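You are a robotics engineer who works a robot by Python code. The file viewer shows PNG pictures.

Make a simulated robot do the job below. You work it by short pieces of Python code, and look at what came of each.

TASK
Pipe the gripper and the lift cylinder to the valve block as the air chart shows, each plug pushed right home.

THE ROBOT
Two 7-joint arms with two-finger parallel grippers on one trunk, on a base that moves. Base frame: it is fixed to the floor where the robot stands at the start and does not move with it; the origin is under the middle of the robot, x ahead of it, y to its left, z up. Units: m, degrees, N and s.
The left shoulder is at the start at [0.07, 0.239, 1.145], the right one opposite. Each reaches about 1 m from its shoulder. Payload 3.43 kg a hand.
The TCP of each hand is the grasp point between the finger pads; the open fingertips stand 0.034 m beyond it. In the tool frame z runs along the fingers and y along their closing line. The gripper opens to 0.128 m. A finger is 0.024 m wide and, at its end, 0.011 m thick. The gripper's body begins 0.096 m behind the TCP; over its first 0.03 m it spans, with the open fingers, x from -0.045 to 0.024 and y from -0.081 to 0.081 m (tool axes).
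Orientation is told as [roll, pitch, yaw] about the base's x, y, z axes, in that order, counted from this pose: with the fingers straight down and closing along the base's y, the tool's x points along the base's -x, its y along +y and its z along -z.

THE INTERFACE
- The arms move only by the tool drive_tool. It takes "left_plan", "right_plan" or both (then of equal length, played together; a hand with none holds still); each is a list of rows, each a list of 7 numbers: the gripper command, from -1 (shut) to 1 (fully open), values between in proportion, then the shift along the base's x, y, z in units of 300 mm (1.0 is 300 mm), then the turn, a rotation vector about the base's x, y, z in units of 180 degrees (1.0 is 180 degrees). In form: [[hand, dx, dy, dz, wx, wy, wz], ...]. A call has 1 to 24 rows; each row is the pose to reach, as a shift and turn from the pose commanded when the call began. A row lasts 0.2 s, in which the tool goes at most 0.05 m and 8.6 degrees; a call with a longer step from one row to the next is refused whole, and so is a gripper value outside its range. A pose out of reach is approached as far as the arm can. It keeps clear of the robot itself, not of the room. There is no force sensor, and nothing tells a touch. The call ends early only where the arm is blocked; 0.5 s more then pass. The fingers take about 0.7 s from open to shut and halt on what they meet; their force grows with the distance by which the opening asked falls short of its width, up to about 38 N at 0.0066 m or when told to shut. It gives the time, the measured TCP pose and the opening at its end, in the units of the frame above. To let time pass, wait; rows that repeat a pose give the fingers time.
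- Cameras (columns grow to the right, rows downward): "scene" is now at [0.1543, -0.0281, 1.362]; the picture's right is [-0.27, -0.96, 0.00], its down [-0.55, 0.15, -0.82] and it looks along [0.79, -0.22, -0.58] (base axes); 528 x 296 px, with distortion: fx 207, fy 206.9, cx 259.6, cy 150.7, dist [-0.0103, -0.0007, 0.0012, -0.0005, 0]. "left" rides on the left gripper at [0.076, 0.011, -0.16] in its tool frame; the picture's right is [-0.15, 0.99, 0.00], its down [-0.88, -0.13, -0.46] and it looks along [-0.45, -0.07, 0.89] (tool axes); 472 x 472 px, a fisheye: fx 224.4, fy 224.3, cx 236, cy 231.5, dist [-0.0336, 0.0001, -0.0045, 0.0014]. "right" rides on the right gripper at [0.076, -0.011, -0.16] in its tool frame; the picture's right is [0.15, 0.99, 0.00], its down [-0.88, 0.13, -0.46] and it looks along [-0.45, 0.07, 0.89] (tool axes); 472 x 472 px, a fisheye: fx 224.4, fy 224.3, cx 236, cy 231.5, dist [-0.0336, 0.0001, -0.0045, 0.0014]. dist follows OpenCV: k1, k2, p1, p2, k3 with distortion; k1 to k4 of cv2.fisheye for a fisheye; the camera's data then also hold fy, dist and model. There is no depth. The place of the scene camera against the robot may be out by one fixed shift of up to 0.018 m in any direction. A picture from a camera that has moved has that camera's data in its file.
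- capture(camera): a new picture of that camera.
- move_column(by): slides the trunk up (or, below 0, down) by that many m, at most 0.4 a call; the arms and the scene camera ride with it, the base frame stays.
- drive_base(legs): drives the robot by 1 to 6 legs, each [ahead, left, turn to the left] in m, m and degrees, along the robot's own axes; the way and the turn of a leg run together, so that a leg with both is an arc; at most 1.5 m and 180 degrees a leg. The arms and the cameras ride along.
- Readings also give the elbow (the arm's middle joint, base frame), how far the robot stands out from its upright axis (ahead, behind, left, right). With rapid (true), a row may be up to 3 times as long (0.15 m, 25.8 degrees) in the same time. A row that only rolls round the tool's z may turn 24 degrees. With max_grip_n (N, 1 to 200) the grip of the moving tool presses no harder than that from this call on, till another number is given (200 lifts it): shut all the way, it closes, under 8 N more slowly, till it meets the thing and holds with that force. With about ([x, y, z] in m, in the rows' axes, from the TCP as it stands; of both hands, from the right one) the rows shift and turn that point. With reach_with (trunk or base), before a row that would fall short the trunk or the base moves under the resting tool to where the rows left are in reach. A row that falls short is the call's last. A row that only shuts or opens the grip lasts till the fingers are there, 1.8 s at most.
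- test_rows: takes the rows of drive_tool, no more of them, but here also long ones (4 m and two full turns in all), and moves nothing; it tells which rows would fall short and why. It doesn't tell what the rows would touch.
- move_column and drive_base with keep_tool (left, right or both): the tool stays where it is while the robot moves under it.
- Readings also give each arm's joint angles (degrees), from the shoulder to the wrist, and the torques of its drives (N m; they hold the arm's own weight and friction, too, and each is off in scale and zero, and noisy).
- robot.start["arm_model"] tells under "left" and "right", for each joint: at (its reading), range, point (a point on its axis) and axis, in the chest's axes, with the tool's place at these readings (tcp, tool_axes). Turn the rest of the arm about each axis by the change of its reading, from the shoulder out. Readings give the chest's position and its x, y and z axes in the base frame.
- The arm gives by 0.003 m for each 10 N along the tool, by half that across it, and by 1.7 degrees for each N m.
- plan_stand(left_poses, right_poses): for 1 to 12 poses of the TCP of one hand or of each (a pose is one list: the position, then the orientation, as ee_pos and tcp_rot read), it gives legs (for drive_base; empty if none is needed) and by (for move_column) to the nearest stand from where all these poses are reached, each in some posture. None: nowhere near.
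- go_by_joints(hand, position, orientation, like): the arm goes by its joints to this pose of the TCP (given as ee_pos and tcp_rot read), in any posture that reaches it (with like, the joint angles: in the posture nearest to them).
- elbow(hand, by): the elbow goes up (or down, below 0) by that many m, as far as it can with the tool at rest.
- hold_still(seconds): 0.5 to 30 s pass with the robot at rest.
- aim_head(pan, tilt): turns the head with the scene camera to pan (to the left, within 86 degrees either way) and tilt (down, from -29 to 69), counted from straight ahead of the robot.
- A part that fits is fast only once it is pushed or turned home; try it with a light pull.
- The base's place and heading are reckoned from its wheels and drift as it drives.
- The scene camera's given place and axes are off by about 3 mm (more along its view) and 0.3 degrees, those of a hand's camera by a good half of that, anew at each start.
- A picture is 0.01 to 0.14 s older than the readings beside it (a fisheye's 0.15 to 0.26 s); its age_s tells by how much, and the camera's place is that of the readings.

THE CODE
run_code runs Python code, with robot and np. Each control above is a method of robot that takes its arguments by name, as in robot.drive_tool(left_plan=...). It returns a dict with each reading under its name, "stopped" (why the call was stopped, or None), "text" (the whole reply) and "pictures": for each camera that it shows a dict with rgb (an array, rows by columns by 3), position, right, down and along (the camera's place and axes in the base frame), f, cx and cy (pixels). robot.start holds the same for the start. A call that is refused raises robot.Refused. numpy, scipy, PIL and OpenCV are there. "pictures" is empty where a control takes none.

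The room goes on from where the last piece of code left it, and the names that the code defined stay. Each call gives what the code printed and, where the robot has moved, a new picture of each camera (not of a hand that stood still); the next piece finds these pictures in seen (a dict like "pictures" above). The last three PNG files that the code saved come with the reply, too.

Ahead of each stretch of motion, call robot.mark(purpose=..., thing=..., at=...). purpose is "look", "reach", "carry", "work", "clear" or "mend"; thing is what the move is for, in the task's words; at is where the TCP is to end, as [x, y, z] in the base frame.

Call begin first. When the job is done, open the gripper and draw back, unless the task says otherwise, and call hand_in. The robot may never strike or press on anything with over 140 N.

Request:
begin()

```text
The code runs in /workdir/runs/start0.
clock: 0.0
left_ee_pos: [0.5032, 0.1376, 1.1533]
left_tcp_rot: [0.0, 0.1, -0.1]
left_grip_width: 0.1282
left_joint angles: [101.9, 31.0, -65.1, 108.7, -68.7, 115.1, -95.2]
left_joint torques: [22.97, -0.7, 7.79, -2.94, -0.11, -0.2, 0.03]
left_elbow: [0.442, 0.434, 1.2371]
right_ee_pos: [0.4333, -0.292, 1.2045]
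right_tcp_rot: [0.0, 0.2, 0.0]
right_grip_width: 0.1281
right_joint angles: [117.7, 53.6, -73.9, 115.7, -55.8, 115.1, -107.6]
right_joint torques: [13.02, -5.3, 7.09, -6.73, -0.06, 0.16, 0.0]
right_elbow: [0.3141, -0.565, 1.2826]
trunk travel left (down, up): [-0.625, 0.315]
robot x, y, heading: [0.0014, -0.0019, 0.3]
stands out: [0.554, 0.299, 0.513, 0.645]
chest position: [0.0051, -0.0013, 1.1438]
chest axes: [[1.0, 0.0, -0.0038], [0.0, 1.0, 0.0007], [0.0038, -0.0007, 1.0]]
head pan, tilt: [-15.4, 34.9]
at 0 s; pictures: scene, right, left
```

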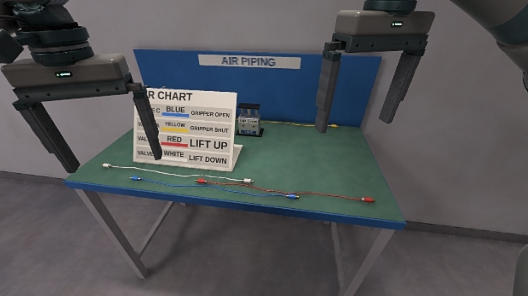

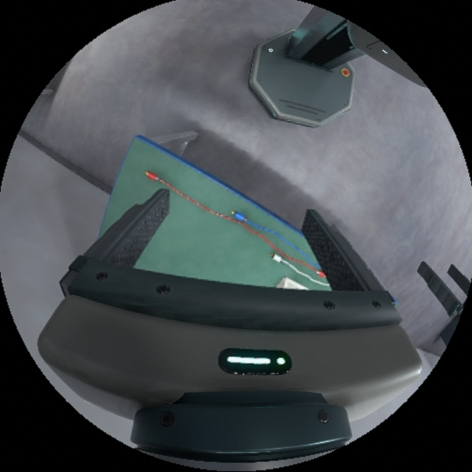

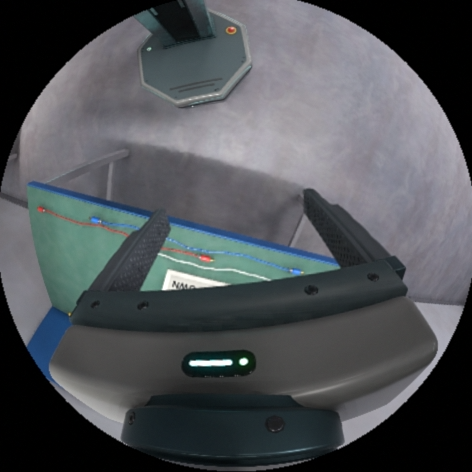

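```python
from PIL import Image
import cv2, json
s=robot.start
for k,v in s.items():
    if k not in('pictures',): print(k, v)
for c,p in s['pictures'].items():
    print(c,{k:v for k,v in p.items() if k!='rgb'})
def up(rgb,box=None,k=3,name='a.png'):
    im=Image.fromarray(rgb)
    if box: im=im.crop(box)
    im=im.resize((im.width*k,im.height*k),Image.BICUBIC); im.save(name)
up(s['pictures']['scene']['rgb'],(60,40,420,240),4,'a.png')
```

```text
stopped None
text clock: 0.0
left_ee_pos: [0.5032, 0.1376, 1.1533]
left_tcp_rot: [0.0, 0.1, -0.1]
left_grip_width: 0.1282
left_joint angles: [101.9, 31.0, -65.1, 108.7, -68.7, 115.1, -95.2]
left_joint torques: [22.97, -0.7, 7.79, -2.94, -0.11, -0.2, 0.03]
left_elbow: [0.442, 0.434, 1.2371]
right_ee_pos: [0.4333, -0.292, 1.2045]
right_tcp_rot: [0.0, 0.2, 0.0]
right_grip_width: 0.1281
right_joint angles: [117.7, 53.6, -73.9, 115.7, -55.8, 115.1, -107.6]
right_joint torques: [13.02, -5.3, 7.09, -6.73, -0.06, 0.16, 0.0]
right_elbow: [0.3141, -0.565, 1.2826]
trunk travel left (down, up): [-0.625, 0.315]
robot x, y, heading: [0.0014, -0.0019, 0.3]
stands out: [0.554, 0.299, 0.513, 0.645]
chest position: [0.0051, -0.0013, 1.1438]
chest axes: [[1.0, 0.0, -0.0038], [0.0, 1.0, 0.0007], [0.0038, -0.0007, 1.0]]
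head pan, tilt: [-15.4, 34.9]
clock 0.0
left_ee_pos [0.5032, 0.1376, 1.1533]
left_tcp_rot [0.0, 0.1, -0.1]
left_grip_width 0.1282
left_joint angles [101.9, 31.0, -65.1, 108.7, -68.7, 115.1, -95.2]
left_joint torques [22.97, -0.7, 7.79, -2.94, -0.11, -0.2, 0.03]
left_elbow [0.442, 0.434, 1.2371]
right_ee_pos [0.4333, -0.292, 1.2045]
right_tcp_rot [0.0, 0.2, 0.0]
right_grip_width 0.1281
right_joint angles [117.7, 53.6, -73.9, 115.7, -55.8, 115.1, -107.6]
right_joint torques [13.02, -5.3, 7.09, -6.73, -0.06, 0.16, 0.0]
right_elbow [0.3141, -0.565, 1.2826]
trunk travel left (down, up) [-0.625, 0.315]
robot x, y, heading [0.0014, -0.0019, 0.3]
stands out [0.554, 0.299, 0.513, 0.645]
chest position [0.0051, -0.0013, 1.1438]
chest axes [[1.0, 0.0, -0.0038], [0.0, 1.0, 0.0007], [0.0038, -0.0007, 1.0]]
head pan, tilt [-15.4, 34.9]
arm_model {'left': {'at': [101.93, 30.97, -65.08, 108.69, -68.74, 115.12, -95.19], 'range': [[-66.0, 170.0], [-23.0, 147.0], [-147.0, 147.0], [2.0, 144.0], [-164.0, 164.0], [-115.0, 115.0], [-172.0, 172.0]], 'point': [[0.0657, 0.164, 0.0005], [0.0657, 0.2402, 0.0005], [0.1734, 0.3063, 0.0236], [0.4368, 0.4353, 0.0942], [0.4751, 0.346, 0.151], [0.4933, 0.1397, 0.2485], [0.4937, 0.1397, 0.1935]], 'axis': [[0.0, -1.0, 0.0007], [-0.2103, 0.0006, 0.9776], [-0.8383, -0.5146, -0.18], [0.4027, -0.3618, -0.8408], [-0.0795, 0.9012, -0.4259], [0.9958, 0.091, 0.0066], [-0.0067, 0.001, 1.0]], 'slides': [False, False, False, False, False, False, False], 'tcp': [0.4949, 0.1395, 0.0125], 'tool_axes': [[-1.0, -0.0005, -0.0067], [-0.0005, 1.0, -0.001], [0.0067, -0.001, -1.0]]}, 'right': {'at': [117.75, 53.64, -73.92, 115.71, -55.76, 115.14, -107.63], 'range': [[-66.0, 170.0], [-23.0, 147.0], [-147.0, 147.0], [2.0, 144.0], [-164.0, 164.0], [-115.0, 115.0], [-172.0, 172.0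]], 'point': [[0.0657, -0.1625, 0.0007], [0.0657, -0.2387, 0.0008], [0.133, -0.3422, 0.0366], [0.3081, -0.565, 0.1399], [0.3606, -0.4877, 0.2026], [0.4227, -0.2902, 0.3002], [0.4231, -0.2902, 0.2452]], 'axis': [[0.0, -1.0, 0.0007], [0.4689, -0.0006, -0.8832], [0.5236, -0.8051, 0.2785], [-0.6476, -0.1637, 0.7442], [0.2716, 0.8629, 0.4262], [-0.9529, 0.3031, -0.0065], [0.0066, -0.0005, -1.0]], 'slides': [False, False, False, False, False, False, False], 'tcp': [0.4243, -0.2903, 0.0642], 'tool_axes': [[-1.0, 0.0003, -0.0066], [0.0003, 1.0, -0.0005], [0.0066, -0.0005, -1.0]]}}
scene {'position': array([ 0.1543, -0.0281,  1.362 ]), 'right': array([-2.653e-01, -9.642e-01,  4.000e-04]), 'down': array([-0.5547,  0.1523, -0.818 ]), 'along': array([ 0.7886, -0.2172, -0.5753]), 'f': 207.0, 'cx': 259.6, 'cy': 150.7, 'fy': 206.9, 'dist': array([-0.0103, -0.0007,  0.0012, -0.0005,  0.    ]), 'model': 'radial', 'age_s': 0.032}
right {'position': array([ 0.3579, -0.3032,  1.3639]), 'right': array([-0.1471,  0.9891,  0.0013]), 'down': array([0.8804, 0.1304, 0.456 ]), 'along': array([ 0.4509,  0.0682, -0.89  ]), 'f': 224.4, 'cx': 236.0, 'cy': 231.5, 'fy': 224.3, 'dist': array([-0.0336,  0.0001, -0.0045,  0.0014]), 'model': 'fisheye', 'age_s': 0.158}
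left {'position': array([0.4284, 0.1482, 1.3132]), 'right': array([ 1.455e-01,  9.894e-01, -1.000e-04]), 'down': array([ 0.8807, -0.1295,  0.4556]), 'along': array([ 0.4508, -0.0664, -0.8901]), 'f': 224.4, 'cx': 236.0, 'cy': 231.5, 'fy': 224.3, 'dist': array([-0.0336,  0.0001, -0.0045,  0.0014]), 'model': 'fisheye', 'age_s': 0.178}
at 0 s; pictures: a.png
```

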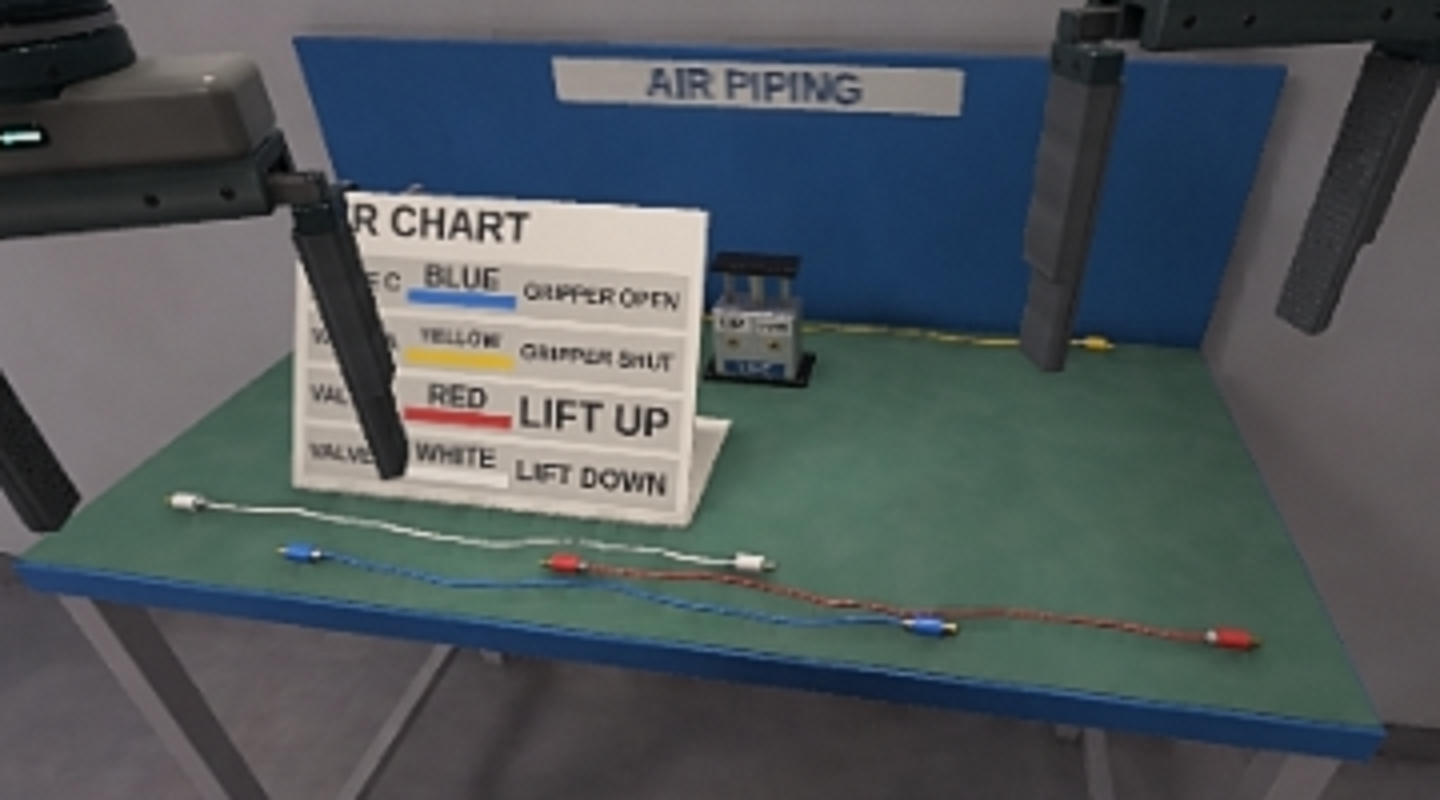

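```python
import numpy as np
from scipy.spatial.transform import Rotation as Rot
def ray(p,u,v):
    K=np.array([[p['f'],0,p['cx']],[0,p.get('fy',p['f']),p['cy']],[0,0,1.]])
    pt=np.array([[[u,v]]],float)
    if p['model']=='fisheye':
        x=(u-p['cx'])/p['f']; y=(v-p['cy'])/p['fy']; rd=np.hypot(x,y); k=p['dist']; th=rd
        for _ in range(20):
            f=th*(1+k[0]*th**2+k[1]*th**4+k[2]*th**6+k[3]*th**8)-rd
            df=1+3*k[0]*th**2+5*k[1]*th**4+7*k[2]*th**6+9*k[3]*th**8
            th-=f/df
        d=np.array([np.sin(th)*x/max(rd,1e-9),np.sin(th)*y/max(rd,1e-9),np.cos(th)])
    else:
        x,y=cv2.undistortPoints(pt,K,np.array(p['dist']))[0,0]; d=np.array([x,y,1.])
    w=d[0]*np.array(p['right'])+d[1]*np.array(p['down'])+d[2]*np.array(p['along'])
    return np.array(p['position']),w/np.linalg.norm(w)
def proj(p,X):
    X=np.atleast_2d(np.array(X,float))-np.array(p['position'])
    x=X@np.array(p['right']);y=X@np.array(p['down']);z=X@np.array(p['along']);k=p['dist']
    if p['model']=='fisheye':
        r=np.hypot(x,y);th=np.arctan2(r,z);rd=th*(1+k[0]*th**2+k[1]*th**4+k[2]*th**6+k[3]*th**8)
        a=rd*x/np.maximum(r,1e-9);b=rd*y/np.maximum(r,1e-9)
    else:
        x=x/z;y=y/z;r2=x*x+y*y;g=1+k[0]*r2+k[1]*r2**2+k[4]*r2**3
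        a=x*g+2*k[2]*x*y+k[3]*(r2+2*x*x);b=y*g+k[2]*(r2+2*y*y)+2*k[3]*x*y
    o=np.stack([p['f']*a+p['cx'],p['fy']*b+p['cy']],1)
    return o[0] if len(o)==1 else o
def tri(*obs):
    A=np.zeros((3,3));b=np.zeros(3);R=[]
    for p,u,v in obs:
        o,d=ray(p,u,v);M=np.eye(3)-np.outer(d,d);A+=M;b+=M@o;R.append((o,d))
    X=np.linalg.solve(A,b)
    return X,[round(float(np.linalg.norm(np.cross(X-o,d))),4) for o,d in R]
def onz(p,u,v,z):
    o,d=ray(p,u,v);return o+d*(z-o[2])/d[2]
P0=s['pictures']
S=lambda u,v:(P0['scene'],60+(u+.5)/4-.5,40+(v+.5)/4-.5)
np.set_printoptions(precision=4,suppress=True)
print('red R',tri(S(1235,640),(P0['right'],151,175),(P0['left'],42,210)))
print('blue R',tri(S(930,627),(P0['right'],240,217),(P0['left'],96,220)))
print('red L',tri(S(565,563),(P0['right'],322,274),(P0['left'],205,258)))
print('blue L',tri(S(298,553),(P0['left'],296,271)))
print('white R',tri(S(750,563),(P0['right'],277,258)))
print('corner FR',tri(S(1383,730),(P0['right'],137,135),(P0['left'],28,182)))
up(P0['right']['rgb'],(90,110,350,310),4,'b.png');up(P0['left']['rgb'],(10,160,350,330),4,'c.png')
```

```text
red R (array([ 0.5031, -0.4969,  0.8354]), [0.0047, 0.0041, 0.003])
blue R (array([ 0.5806, -0.258 ,  0.8414]), [0.003, 0.0012, 0.0029])
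red L (array([0.7291, 0.026 , 0.8483]), [0.0058, 0.004, 0.0023])
blue L (array([0.784 , 0.25  , 0.8724]), [0.0011, 0.0011])
white R (array([ 0.6931, -0.1329,  0.8422]), [0.0043, 0.0043])
corner FR (array([ 0.3984, -0.5426,  0.8326]), [0.008, 0.0016, 0.0085])
at 0 s; pictures: b.png, c.png
```

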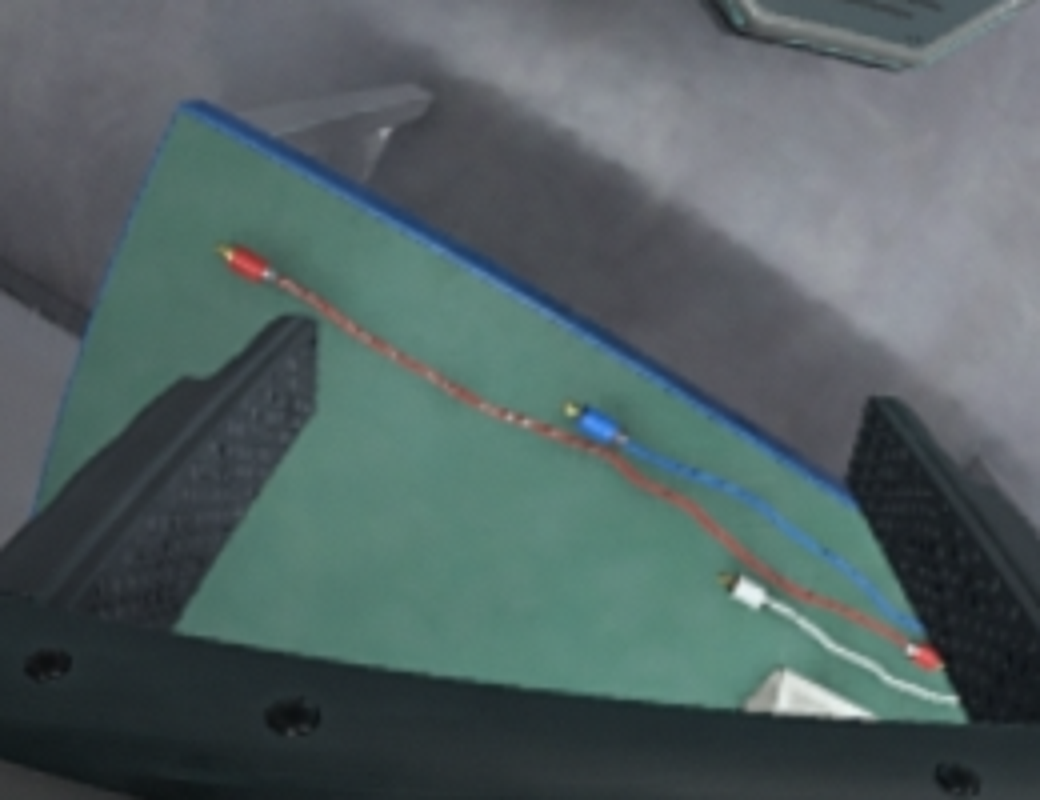

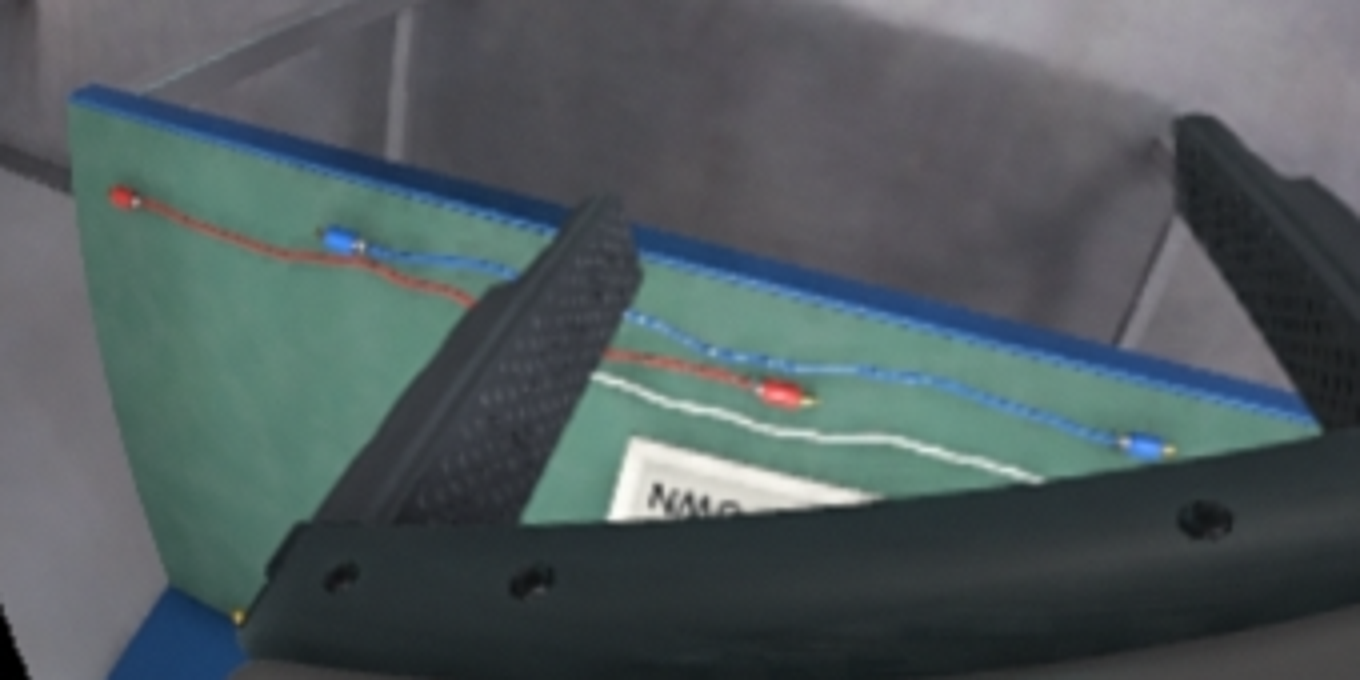

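```python
Z=0.83
for n,(u,v) in dict(FR=(1383,730),FL=(15,560),BR=(1202,348),chartL=(293,487),chartR=(690,525),chartfoot=(732,421),liftL=(705,378),liftR=(810,387),yel=(1098,344),wL=(185,501),bL=(298,553),edgeL=(290,352)).items():
    print(n,onz(*S(u,v),Z))
```

```text
FR [ 0.4072 -0.5536  0.83  ]
FL [0.8979 0.5315 0.83  ]
BR [ 0.9581 -0.8105  0.83  ]
chartL [0.9495 0.3016 0.83  ]
chartR [ 0.7794 -0.0885  0.83  ]
chartfoot [ 0.9499 -0.1653  0.83  ]
liftL [ 1.0554 -0.1522  0.83  ]
liftR [ 0.9993 -0.2738  0.83  ]
yel [ 1.0047 -0.6809  0.83  ]
wL [0.9537 0.4038 0.83  ]
bL [0.8375 0.2749 0.83  ]
edgeL [1.2708 0.3696 0.83  ]
at 0 s; pictures: none, as the robot has not moved
```

```python
robot.mark(purpose="look",thing="valve block behind the air chart",at=[0.503,0.138,1.45])
r=robot.move_column(by=0.30)
print(r['text'])
p=robot.capture(camera='scene')['pictures']['scene']; P1=p
up(p['rgb'],(100,90,400,270),5,'a.png')
```

```text
clock: 4.0
left_ee_pos: [0.5038, 0.138, 1.4519]
left_tcp_rot: [0.1, 0.1, -0.1]
left_grip_width: 0.1282
left_joint angles: [101.9, 31.0, -65.1, 108.9, -68.6, 115.1, -95.0]
left_joint torques: [22.8, 0.0, 7.43, -2.53, -0.05, -0.23, 0.05]
left_elbow: [0.4442, 0.4364, 1.5372]
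right_ee_pos: [0.4329, -0.2915, 1.5037]
right_tcp_rot: [0.1, 0.2, 0.0]
right_grip_width: 0.1281
right_joint angles: [117.8, 53.7, -74.0, 115.9, -55.7, 115.0, -107.5]
right_joint torques: [12.68, -4.68, 6.97, -6.77, 0.03, 0.15, 0.04]
right_elbow: [0.3136, -0.5654, 1.583]
trunk travel left (down, up): [-0.925, 0.015]
robot x, y, heading: [0.0014, -0.0019, 0.3]
stands out: [0.555, 0.299, 0.513, 0.645]
chest position: [0.0055, -0.0008, 1.4437]
chest axes: [[1.0, 0.0, -0.0038], [0.0, 1.0, 0.0006], [0.0038, -0.0006, 1.0]]
head pan, tilt: [-15.4, 34.9]
at 4 s; pictures: scene, right, left, a.png
```

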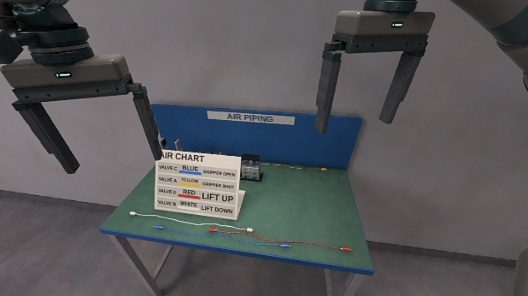

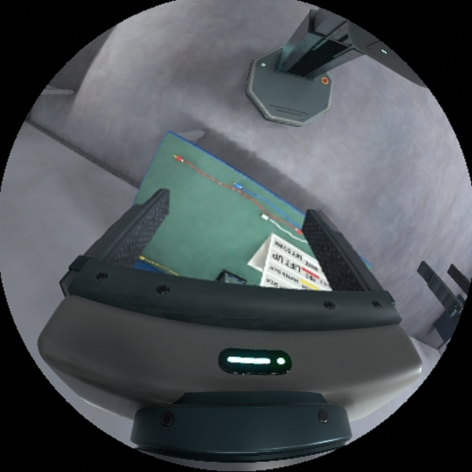

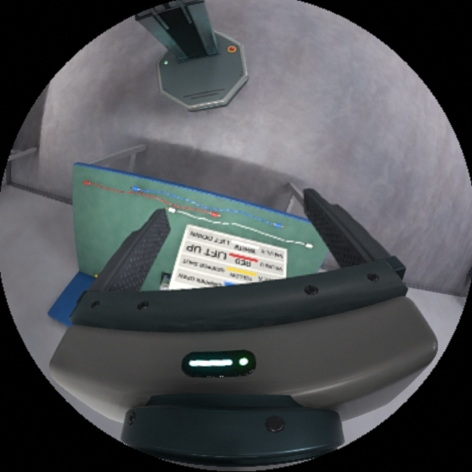

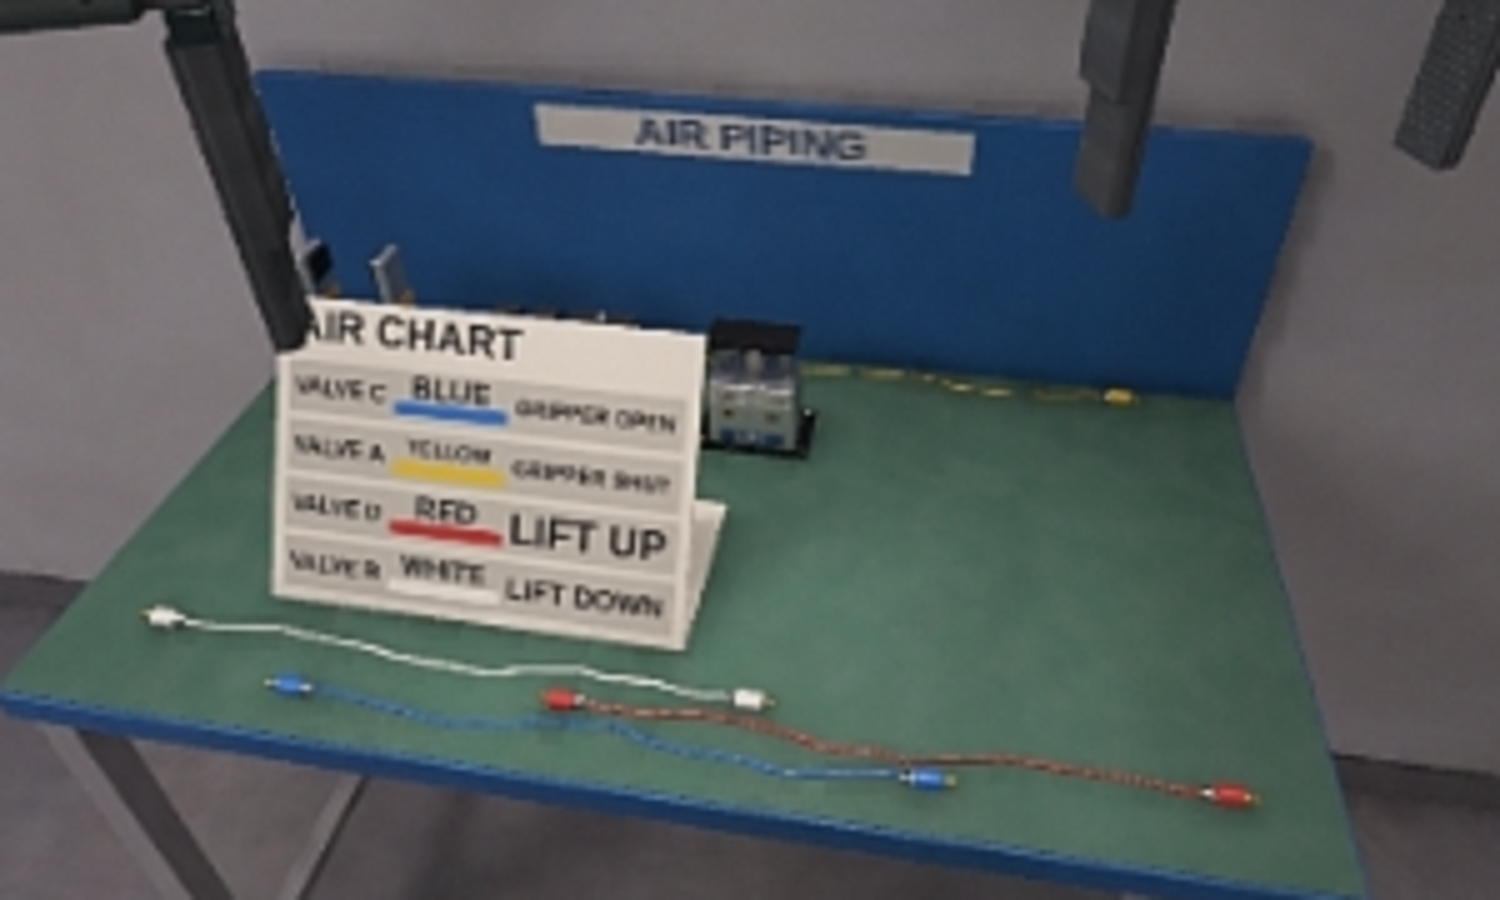

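```python
S1=lambda u,v:(P1,100+(u+.5)/5-.5,90+(v+.5)/5-.5)
pairs=dict(chartTR=((708,211),(706,337)),chartBR=((690,525),(684,650)),chartBL=((293,487),(274,594)),foot=((732,421),(727,505)),boardTL=((293,37),(257,71)),boardTR=((1286,66),(1313,138)),boardBR=((1202,348),(1236,400)),FL=((15,560),(0,692)),yel=((1098,344),(1120,397)),redR=((1235,640),(1230,796)),blueR=((930,627),(928,780)),redL=((565,563),(561,700)),blueL=((298,553),(290,685)),wL=((185,501),(163,617)),wR=((750,563),(749,700)),liftTR=((800,257),(800,326)),liftUp=((733,343),(727,415)),liftDn=((773,346),(773,419)),gripf=((418,187),(390,246)))
O=np.array([0.652,-0.011,0]);a=np.radians(-24.3);U=np.array([np.cos(a),np.sin(a),0]);V=np.array([-np.sin(a),np.cos(a),0])
T=lambda X:np.array([(X-O)@U,(X-O)@V,X[2]])
for n,(a_,b_) in pairs.items():
    X,e=tri(S(*a_),S1(*b_));print(n,X,T(X),e)
up(seen['right']['rgb'],(120,110,380,310),4,'b.png');up(seen['left']['rgb'],(50,150,350,330),4,'c.png')
```

```text
chartTR [ 0.9041 -0.1459  1.0971] [ 0.2853 -0.0192  1.0971] [0.0, 0.0]
chartBR [ 0.7727 -0.0866  0.8358] [ 0.1411 -0.0192  0.8358] [0.0013, 0.0013]
chartBL [0.9513 0.3007 0.8292] [0.1445 0.4072 0.8292] [0.0015, 0.0015]
foot [ 0.9505 -0.1649  0.8297] [ 0.3354 -0.0174  0.8297] [0.0005, 0.0005]
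boardTL [1.4529 0.2885 1.1829] [0.6067 0.6025 1.1829] [0.0023, 0.0023]
boardTR [ 0.9682 -0.8144  1.1808] [ 0.6188 -0.6021  1.1808] [0.0005, 0.0005]
boardBR [ 0.9549 -0.8077  0.832 ] [ 0.604  -0.6015  0.832 ] [0.0002, 0.0002]
FL [0.892  0.5253 0.8348] [-0.002   0.5876  0.8348] [0.0014, 0.0014]
yel [ 0.9878 -0.6661  0.8411] [ 0.5756 -0.4588  0.8411] [0.0015, 0.0015]
redR [ 0.5077 -0.4964  0.8388] [ 0.0682 -0.5018  0.8388] [0.0018, 0.0018]
blueR [ 0.5918 -0.2618  0.8331] [ 0.0483 -0.2533  0.8331] [0.001, 0.001]
redL [0.7486 0.031  0.8372] [0.0708 0.078  0.8372] [0.0002, 0.0002]
blueL [0.8286 0.2693 0.8374] [0.0456 0.3282 0.8374] [0.0014, 0.0014]
wL [0.9417 0.3969 0.8381] [0.0962 0.491  0.8381] [0.0004, 0.0004]
wR [ 0.7042 -0.1322  0.8367] [ 0.0975 -0.089   0.8367] [0.0, 0.0]
liftTR [ 1.0541 -0.2759  0.9782] [ 0.4755 -0.0759  0.9782] [0.0001, 0.0001]
liftUp [ 1.0309 -0.1849  0.8877] [ 0.4169 -0.0025  0.8877] [0.0009, 0.0009]
liftDn [ 1.0118 -0.2317  0.8869] [ 0.4187 -0.0531  0.8869] [0.001, 0.001]
gripf [1.2455 0.1551 1.0401] [0.4725 0.3956 1.0401] [0.0007, 0.0007]
at 4 s; pictures: b.png, c.png
```

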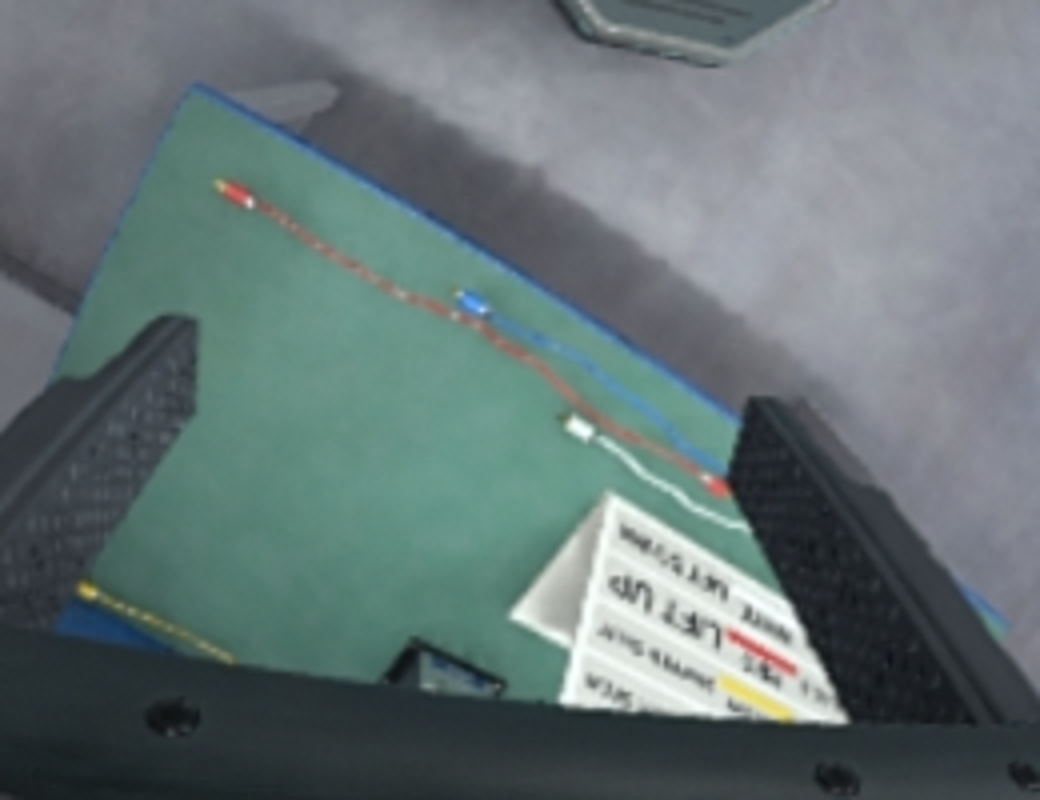

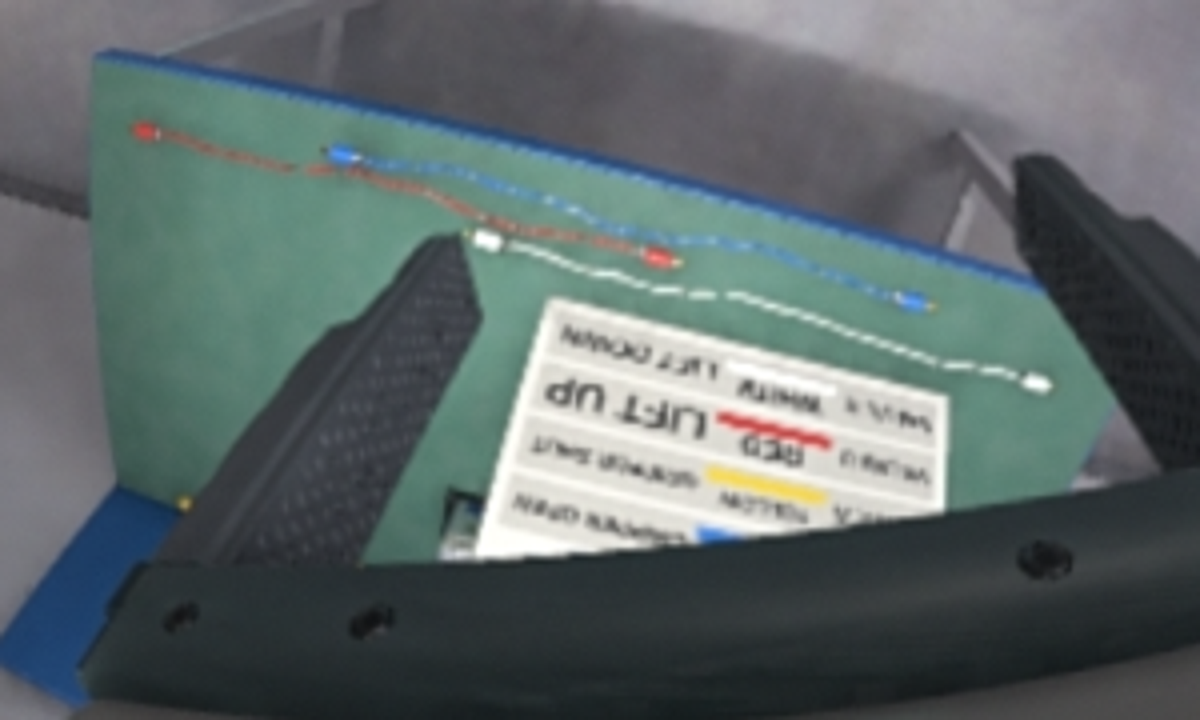

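```python
def leg_to(r,xy,hd):
    x,y,h=r['robot x, y, heading'];h_=np.radians(h);d=np.array(xy)-[x,y]
    d=np.array([[np.cos(h_),np.sin(h_)],[-np.sin(h_),np.cos(h_)]])@d
    th=np.radians(hd-h)
    if abs(th)>1e-4:
        d=np.linalg.solve(np.array([[np.sin(th),-(1-np.cos(th))],[1-np.cos(th),np.sin(th)]])/th,d)
    return [float(d[0]),float(d[1]),float(hd-h)]
W=lambda u,v,z:O+u*U+v*V+np.array([0,0,z])
goal=W(-0.33,0.10,0)
leg=leg_to(r,goal[:2],-24.3);print(leg,goal)
robot.mark(purpose="look",thing="valve block, gripper and lift cylinder",at=W(0.17,0.24,1.45).tolist())
r=robot.drive_base(legs=[leg])
r=robot.aim_head(pan=0,tilt=58)
print(r['text'])
```

```text
[0.3397564627423537, 0.2966440448701804, -24.6] [0.3924 0.2159 0.    ]
clock: 8.9
left_ee_pos: [0.9013, 0.1304, 1.4528]
left_tcp_rot: [0.1, 0.1, -24.6]
left_grip_width: 0.1282
left_joint angles: [102.0, 31.0, -65.0, 108.8, -68.6, 115.2, -95.0]
left_joint torques: [22.8, -1.12, 7.61, -2.69, -0.18, -0.2, 0.05]
left_elbow: [0.9674, 0.4262, 1.5377]
right_ee_pos: [0.6587, -0.2322, 1.5041]
right_tcp_rot: [0.1, 0.1, -24.7]
right_grip_width: 0.1281
right_joint angles: [117.9, 53.7, -74.0, 115.7, -55.6, 115.1, -107.6]
right_joint torques: [13.18, -4.95, 6.98, -6.51, 0.0, 0.17, 0.04]
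right_elbow: [0.4354, -0.4302, 1.5825]
trunk travel left (down, up): [-0.925, 0.015]
robot x, y, heading: [0.3883, 0.2141, -24.5]
stands out: [0.555, 0.299, 0.513, 0.645]
chest position: [0.3915, 0.2109, 1.4443]
chest axes: [[0.9089, -0.417, -0.0038], [0.417, 0.9089, 0.0007], [0.0032, -0.0022, 1.0]]
head pan, tilt: [0.0, 57.9]
at 9 s; pictures: scene, right, left
```

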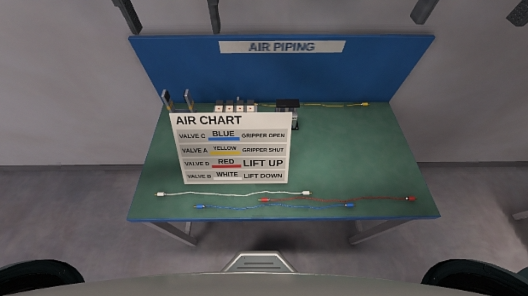

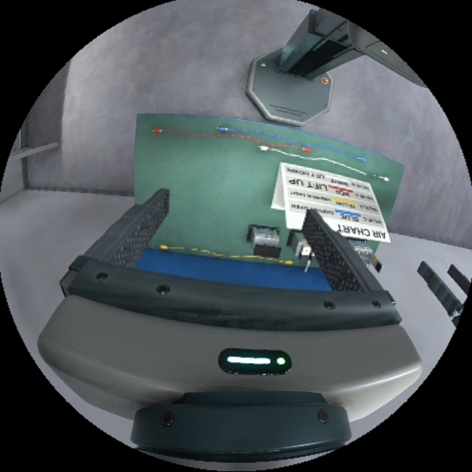

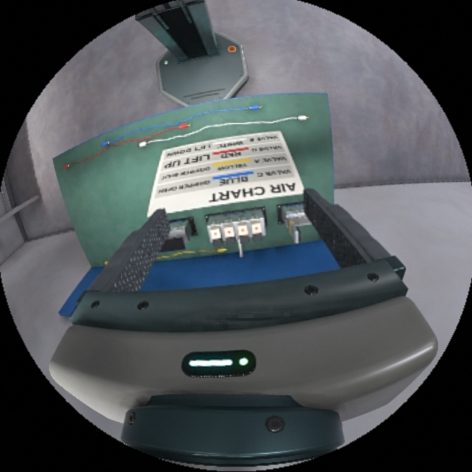

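```python
P2=dict(seen)
def upr(rgb,box,k,name,rot=False):
    im=Image.fromarray(rgb).crop(box);im=im.resize((im.width*k,im.height*k),Image.LANCZOS)
    if rot: im=im.rotate(180)
    im.save(name)
upr(seen['scene']['rgb'],(120,70,440,230),5,'a.png')
upr(seen['right']['rgb'],(220,140,410,290),7,'b.png',True);upr(seen['left']['rgb'],(140,120,330,280),7,'c.png',True)
```

```text
at 9 s; pictures: a.png, b.png, c.png
```

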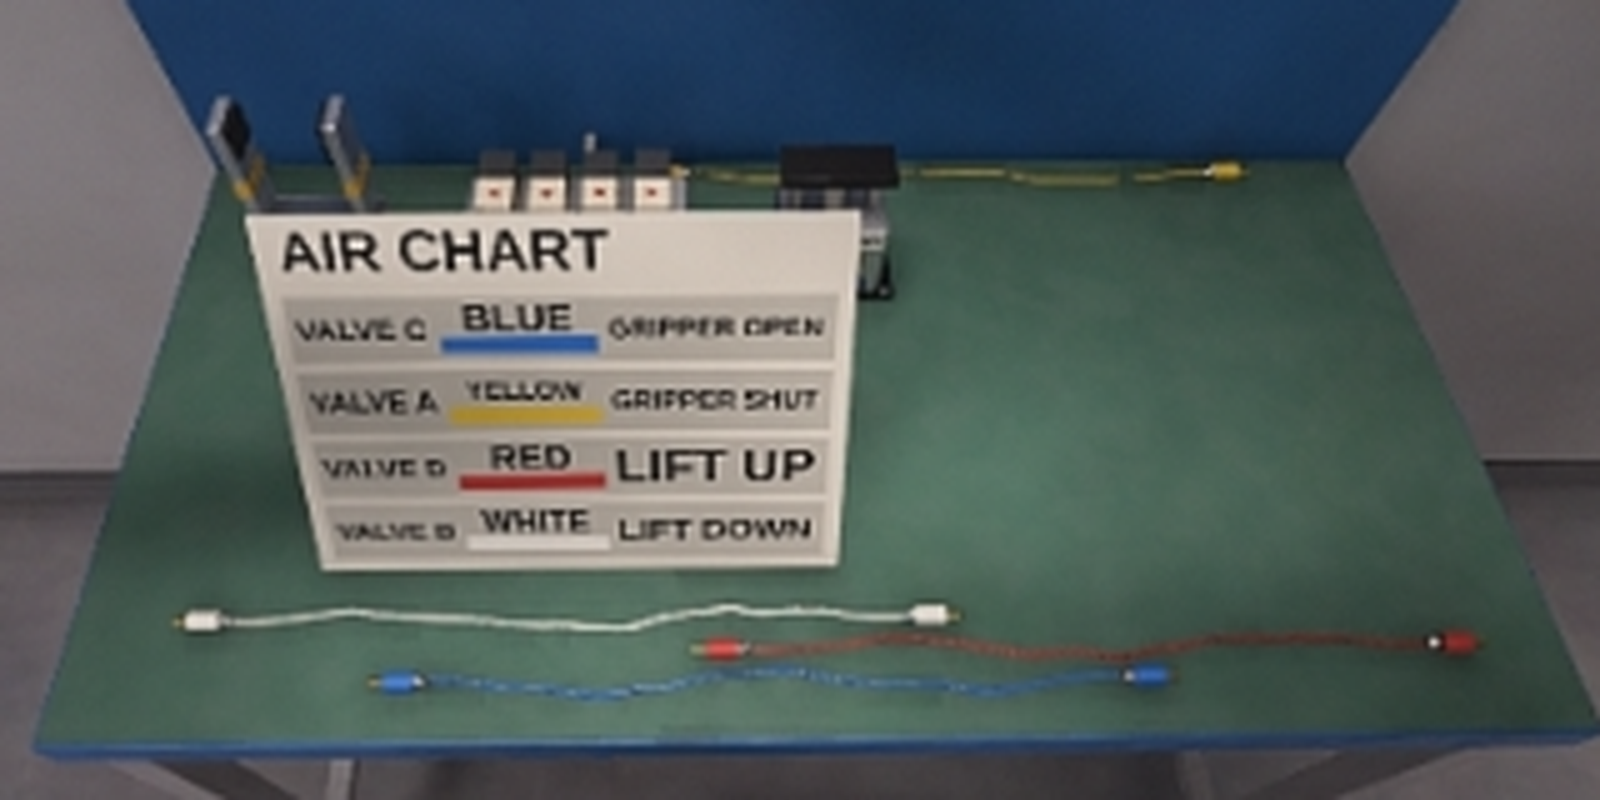

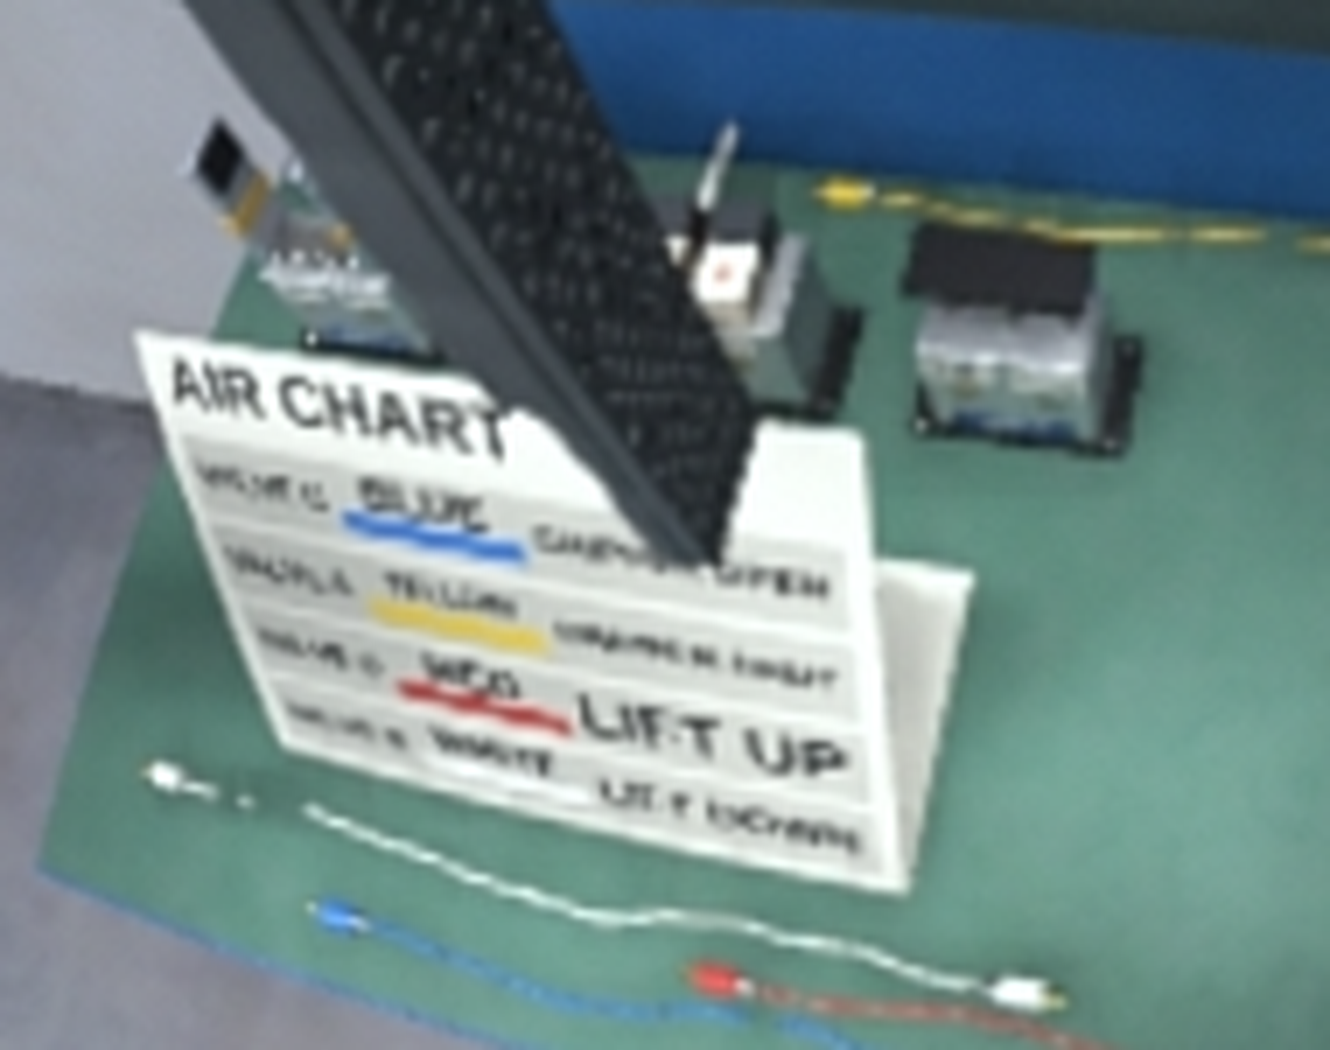

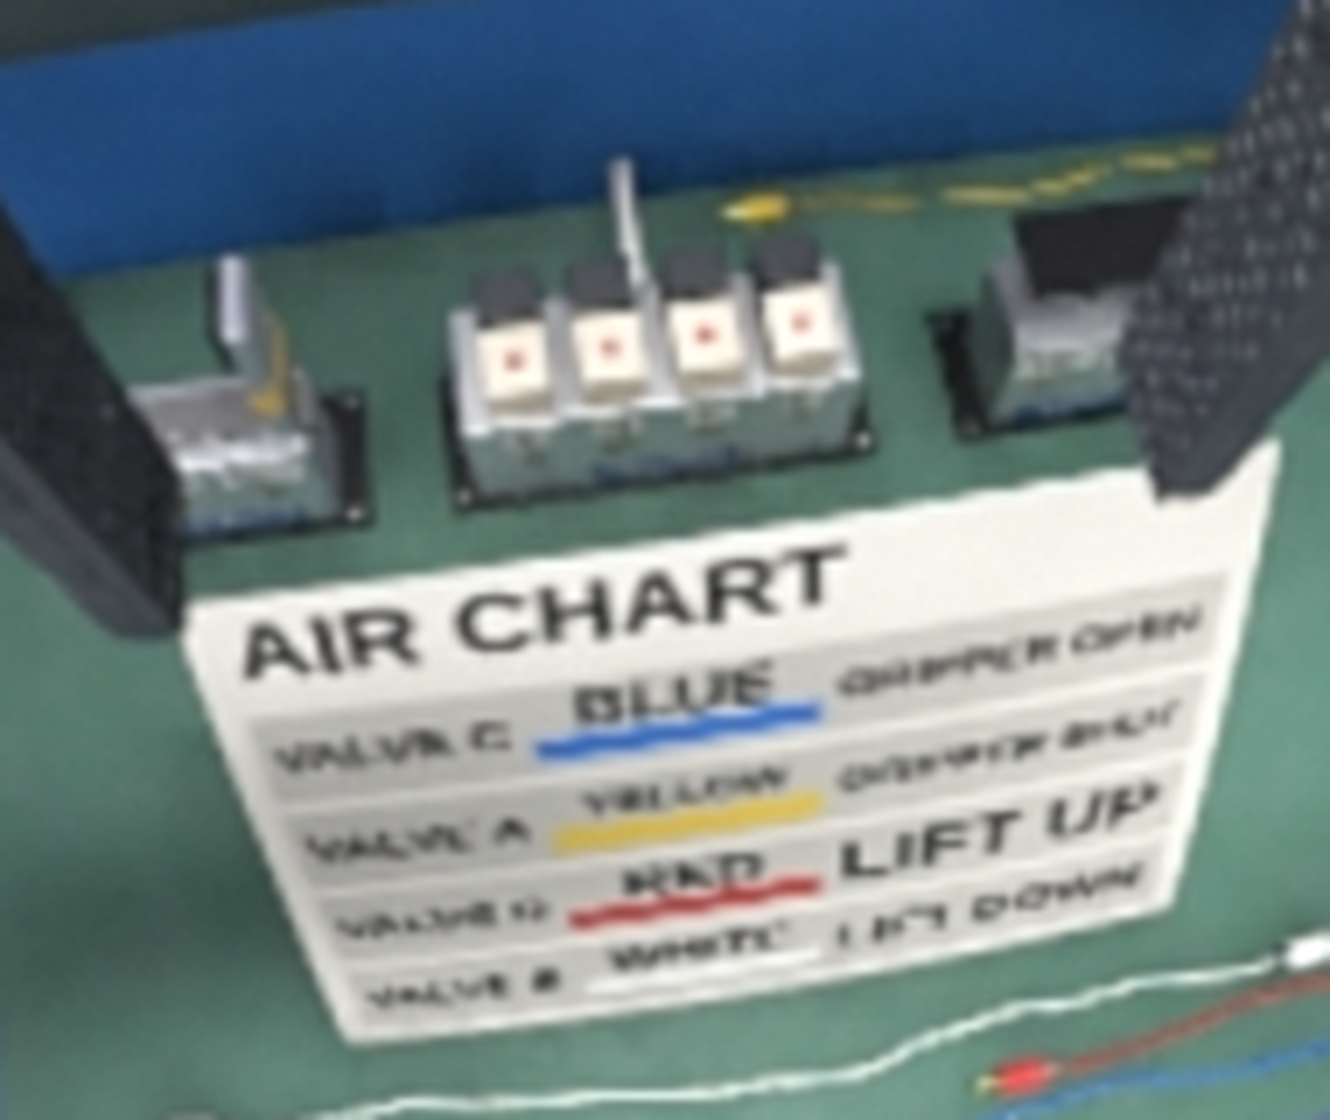

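```python
S2=lambda u,v:(P2['scene'],120+(u+.5)/5-.5,70+(v+.5)/5-.5)
R2=lambda u,v:(P2['right'],410-(u+.5)/7-.5,290-(v+.5)/7-.5)
L2=lambda u,v:(P2['left'],330-(u+.5)/7-.5,280-(v+.5)/7-.5)
def sh(n,*o):
    X,e=tri(*o);print(n,T(X),e);return X
sh('chartTL',S2(246,215),R2(135,330),L2(183,605))
sh('chartTR',S2(860,211),R2(862,432),L2(1282,445))
sh('chartBL',S2(322,570),R2(283,745),L2(347,1045))
sh('chartBR',S2(838,566),R2(908,890),L2(1170,903))
sh('yelL',R2(848,192),L2(762,207))
sh('yelR',S2(1225,171),(P2['right'],164.5,247))
sh('v4dot',S2(652,192),R2(722,273),L2(801,322))
sh('v1dot',S2(494,192),L2(514,360))
sh('wR',S2(930,613),R2(1020,993),L2(1305,950))
sh('redL',S2(722,650),R2(713,979),L2(1025,1075))
for n,(u,v) in dict(FL=(33,748),FR=(1600,728),BR=(1345,160),BL=(218,165)).items(): print(n,T(onz(*S2(u,v),.83)))
for n,(u,v) in dict(wL=(202,621),wR=(930,613),rL=(722,650),rR=(1458,642),bL=(398,682),bR=(1152,675),yR=(1225,171),y1=(1060,181),y2=(960,174)).items(): print(n,T(onz(*S2(u,v),.838)))
upr(P2['right']['rgb'],(230,0,430,140),6,'a.png');upr(P2['right']['rgb'],(120,180,320,290),7,'b.png',True);upr(P2['left']['rgb'],(110,0,290,120),6,'c.png')
```

```text
chartTL [0.2735 0.3871 1.1031] [0.0084, 0.0047, 0.0043]
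chartTR [ 0.2763 -0.022   1.0992] [0.0069, 0.0048, 0.003]
chartBL [0.1273 0.3915 0.8423] [0.0079, 0.0059, 0.0022]
chartBR [ 0.1301 -0.024   0.8392] [0.0056, 0.0042, 0.0017]
yelL [0.5582 0.1097 0.8411] [0.0001, 0.0001]
yelR [ 0.5473 -0.4441  0.8629] [0.0038, 0.0038]
v4dot [0.4217 0.1259 0.9639] [0.008, 0.006, 0.0022]
v1dot [0.4069 0.2603 0.9895] [0.002, 0.002]
wR [ 0.0869 -0.0926  0.8413] [0.0064, 0.0055, 0.002]
redL [0.0595 0.0708 0.8462] [0.0058, 0.0041, 0.0023]
FL [-0.0053  0.5956  0.83  ]
FR [ 0.0008 -0.594   0.83  ]
BR [ 0.5996 -0.5995  0.83  ]
BL [0.5993 0.6013 0.83  ]
wL [0.091  0.4884 0.838 ]
wR [ 0.0938 -0.0903  0.838 ]
rL [0.0647 0.0759 0.838 ]
rR [ 0.0667 -0.5046  0.838 ]
bL [0.0411 0.3252 0.838 ]
bR [ 0.0425 -0.2558  0.838 ]
yR [ 0.5757 -0.4601  0.838 ]
y1 [ 0.5619 -0.2838  0.838 ]
y2 [ 0.5722 -0.1812  0.838 ]
at 9 s; pictures: a.png, b.png, c.png
```

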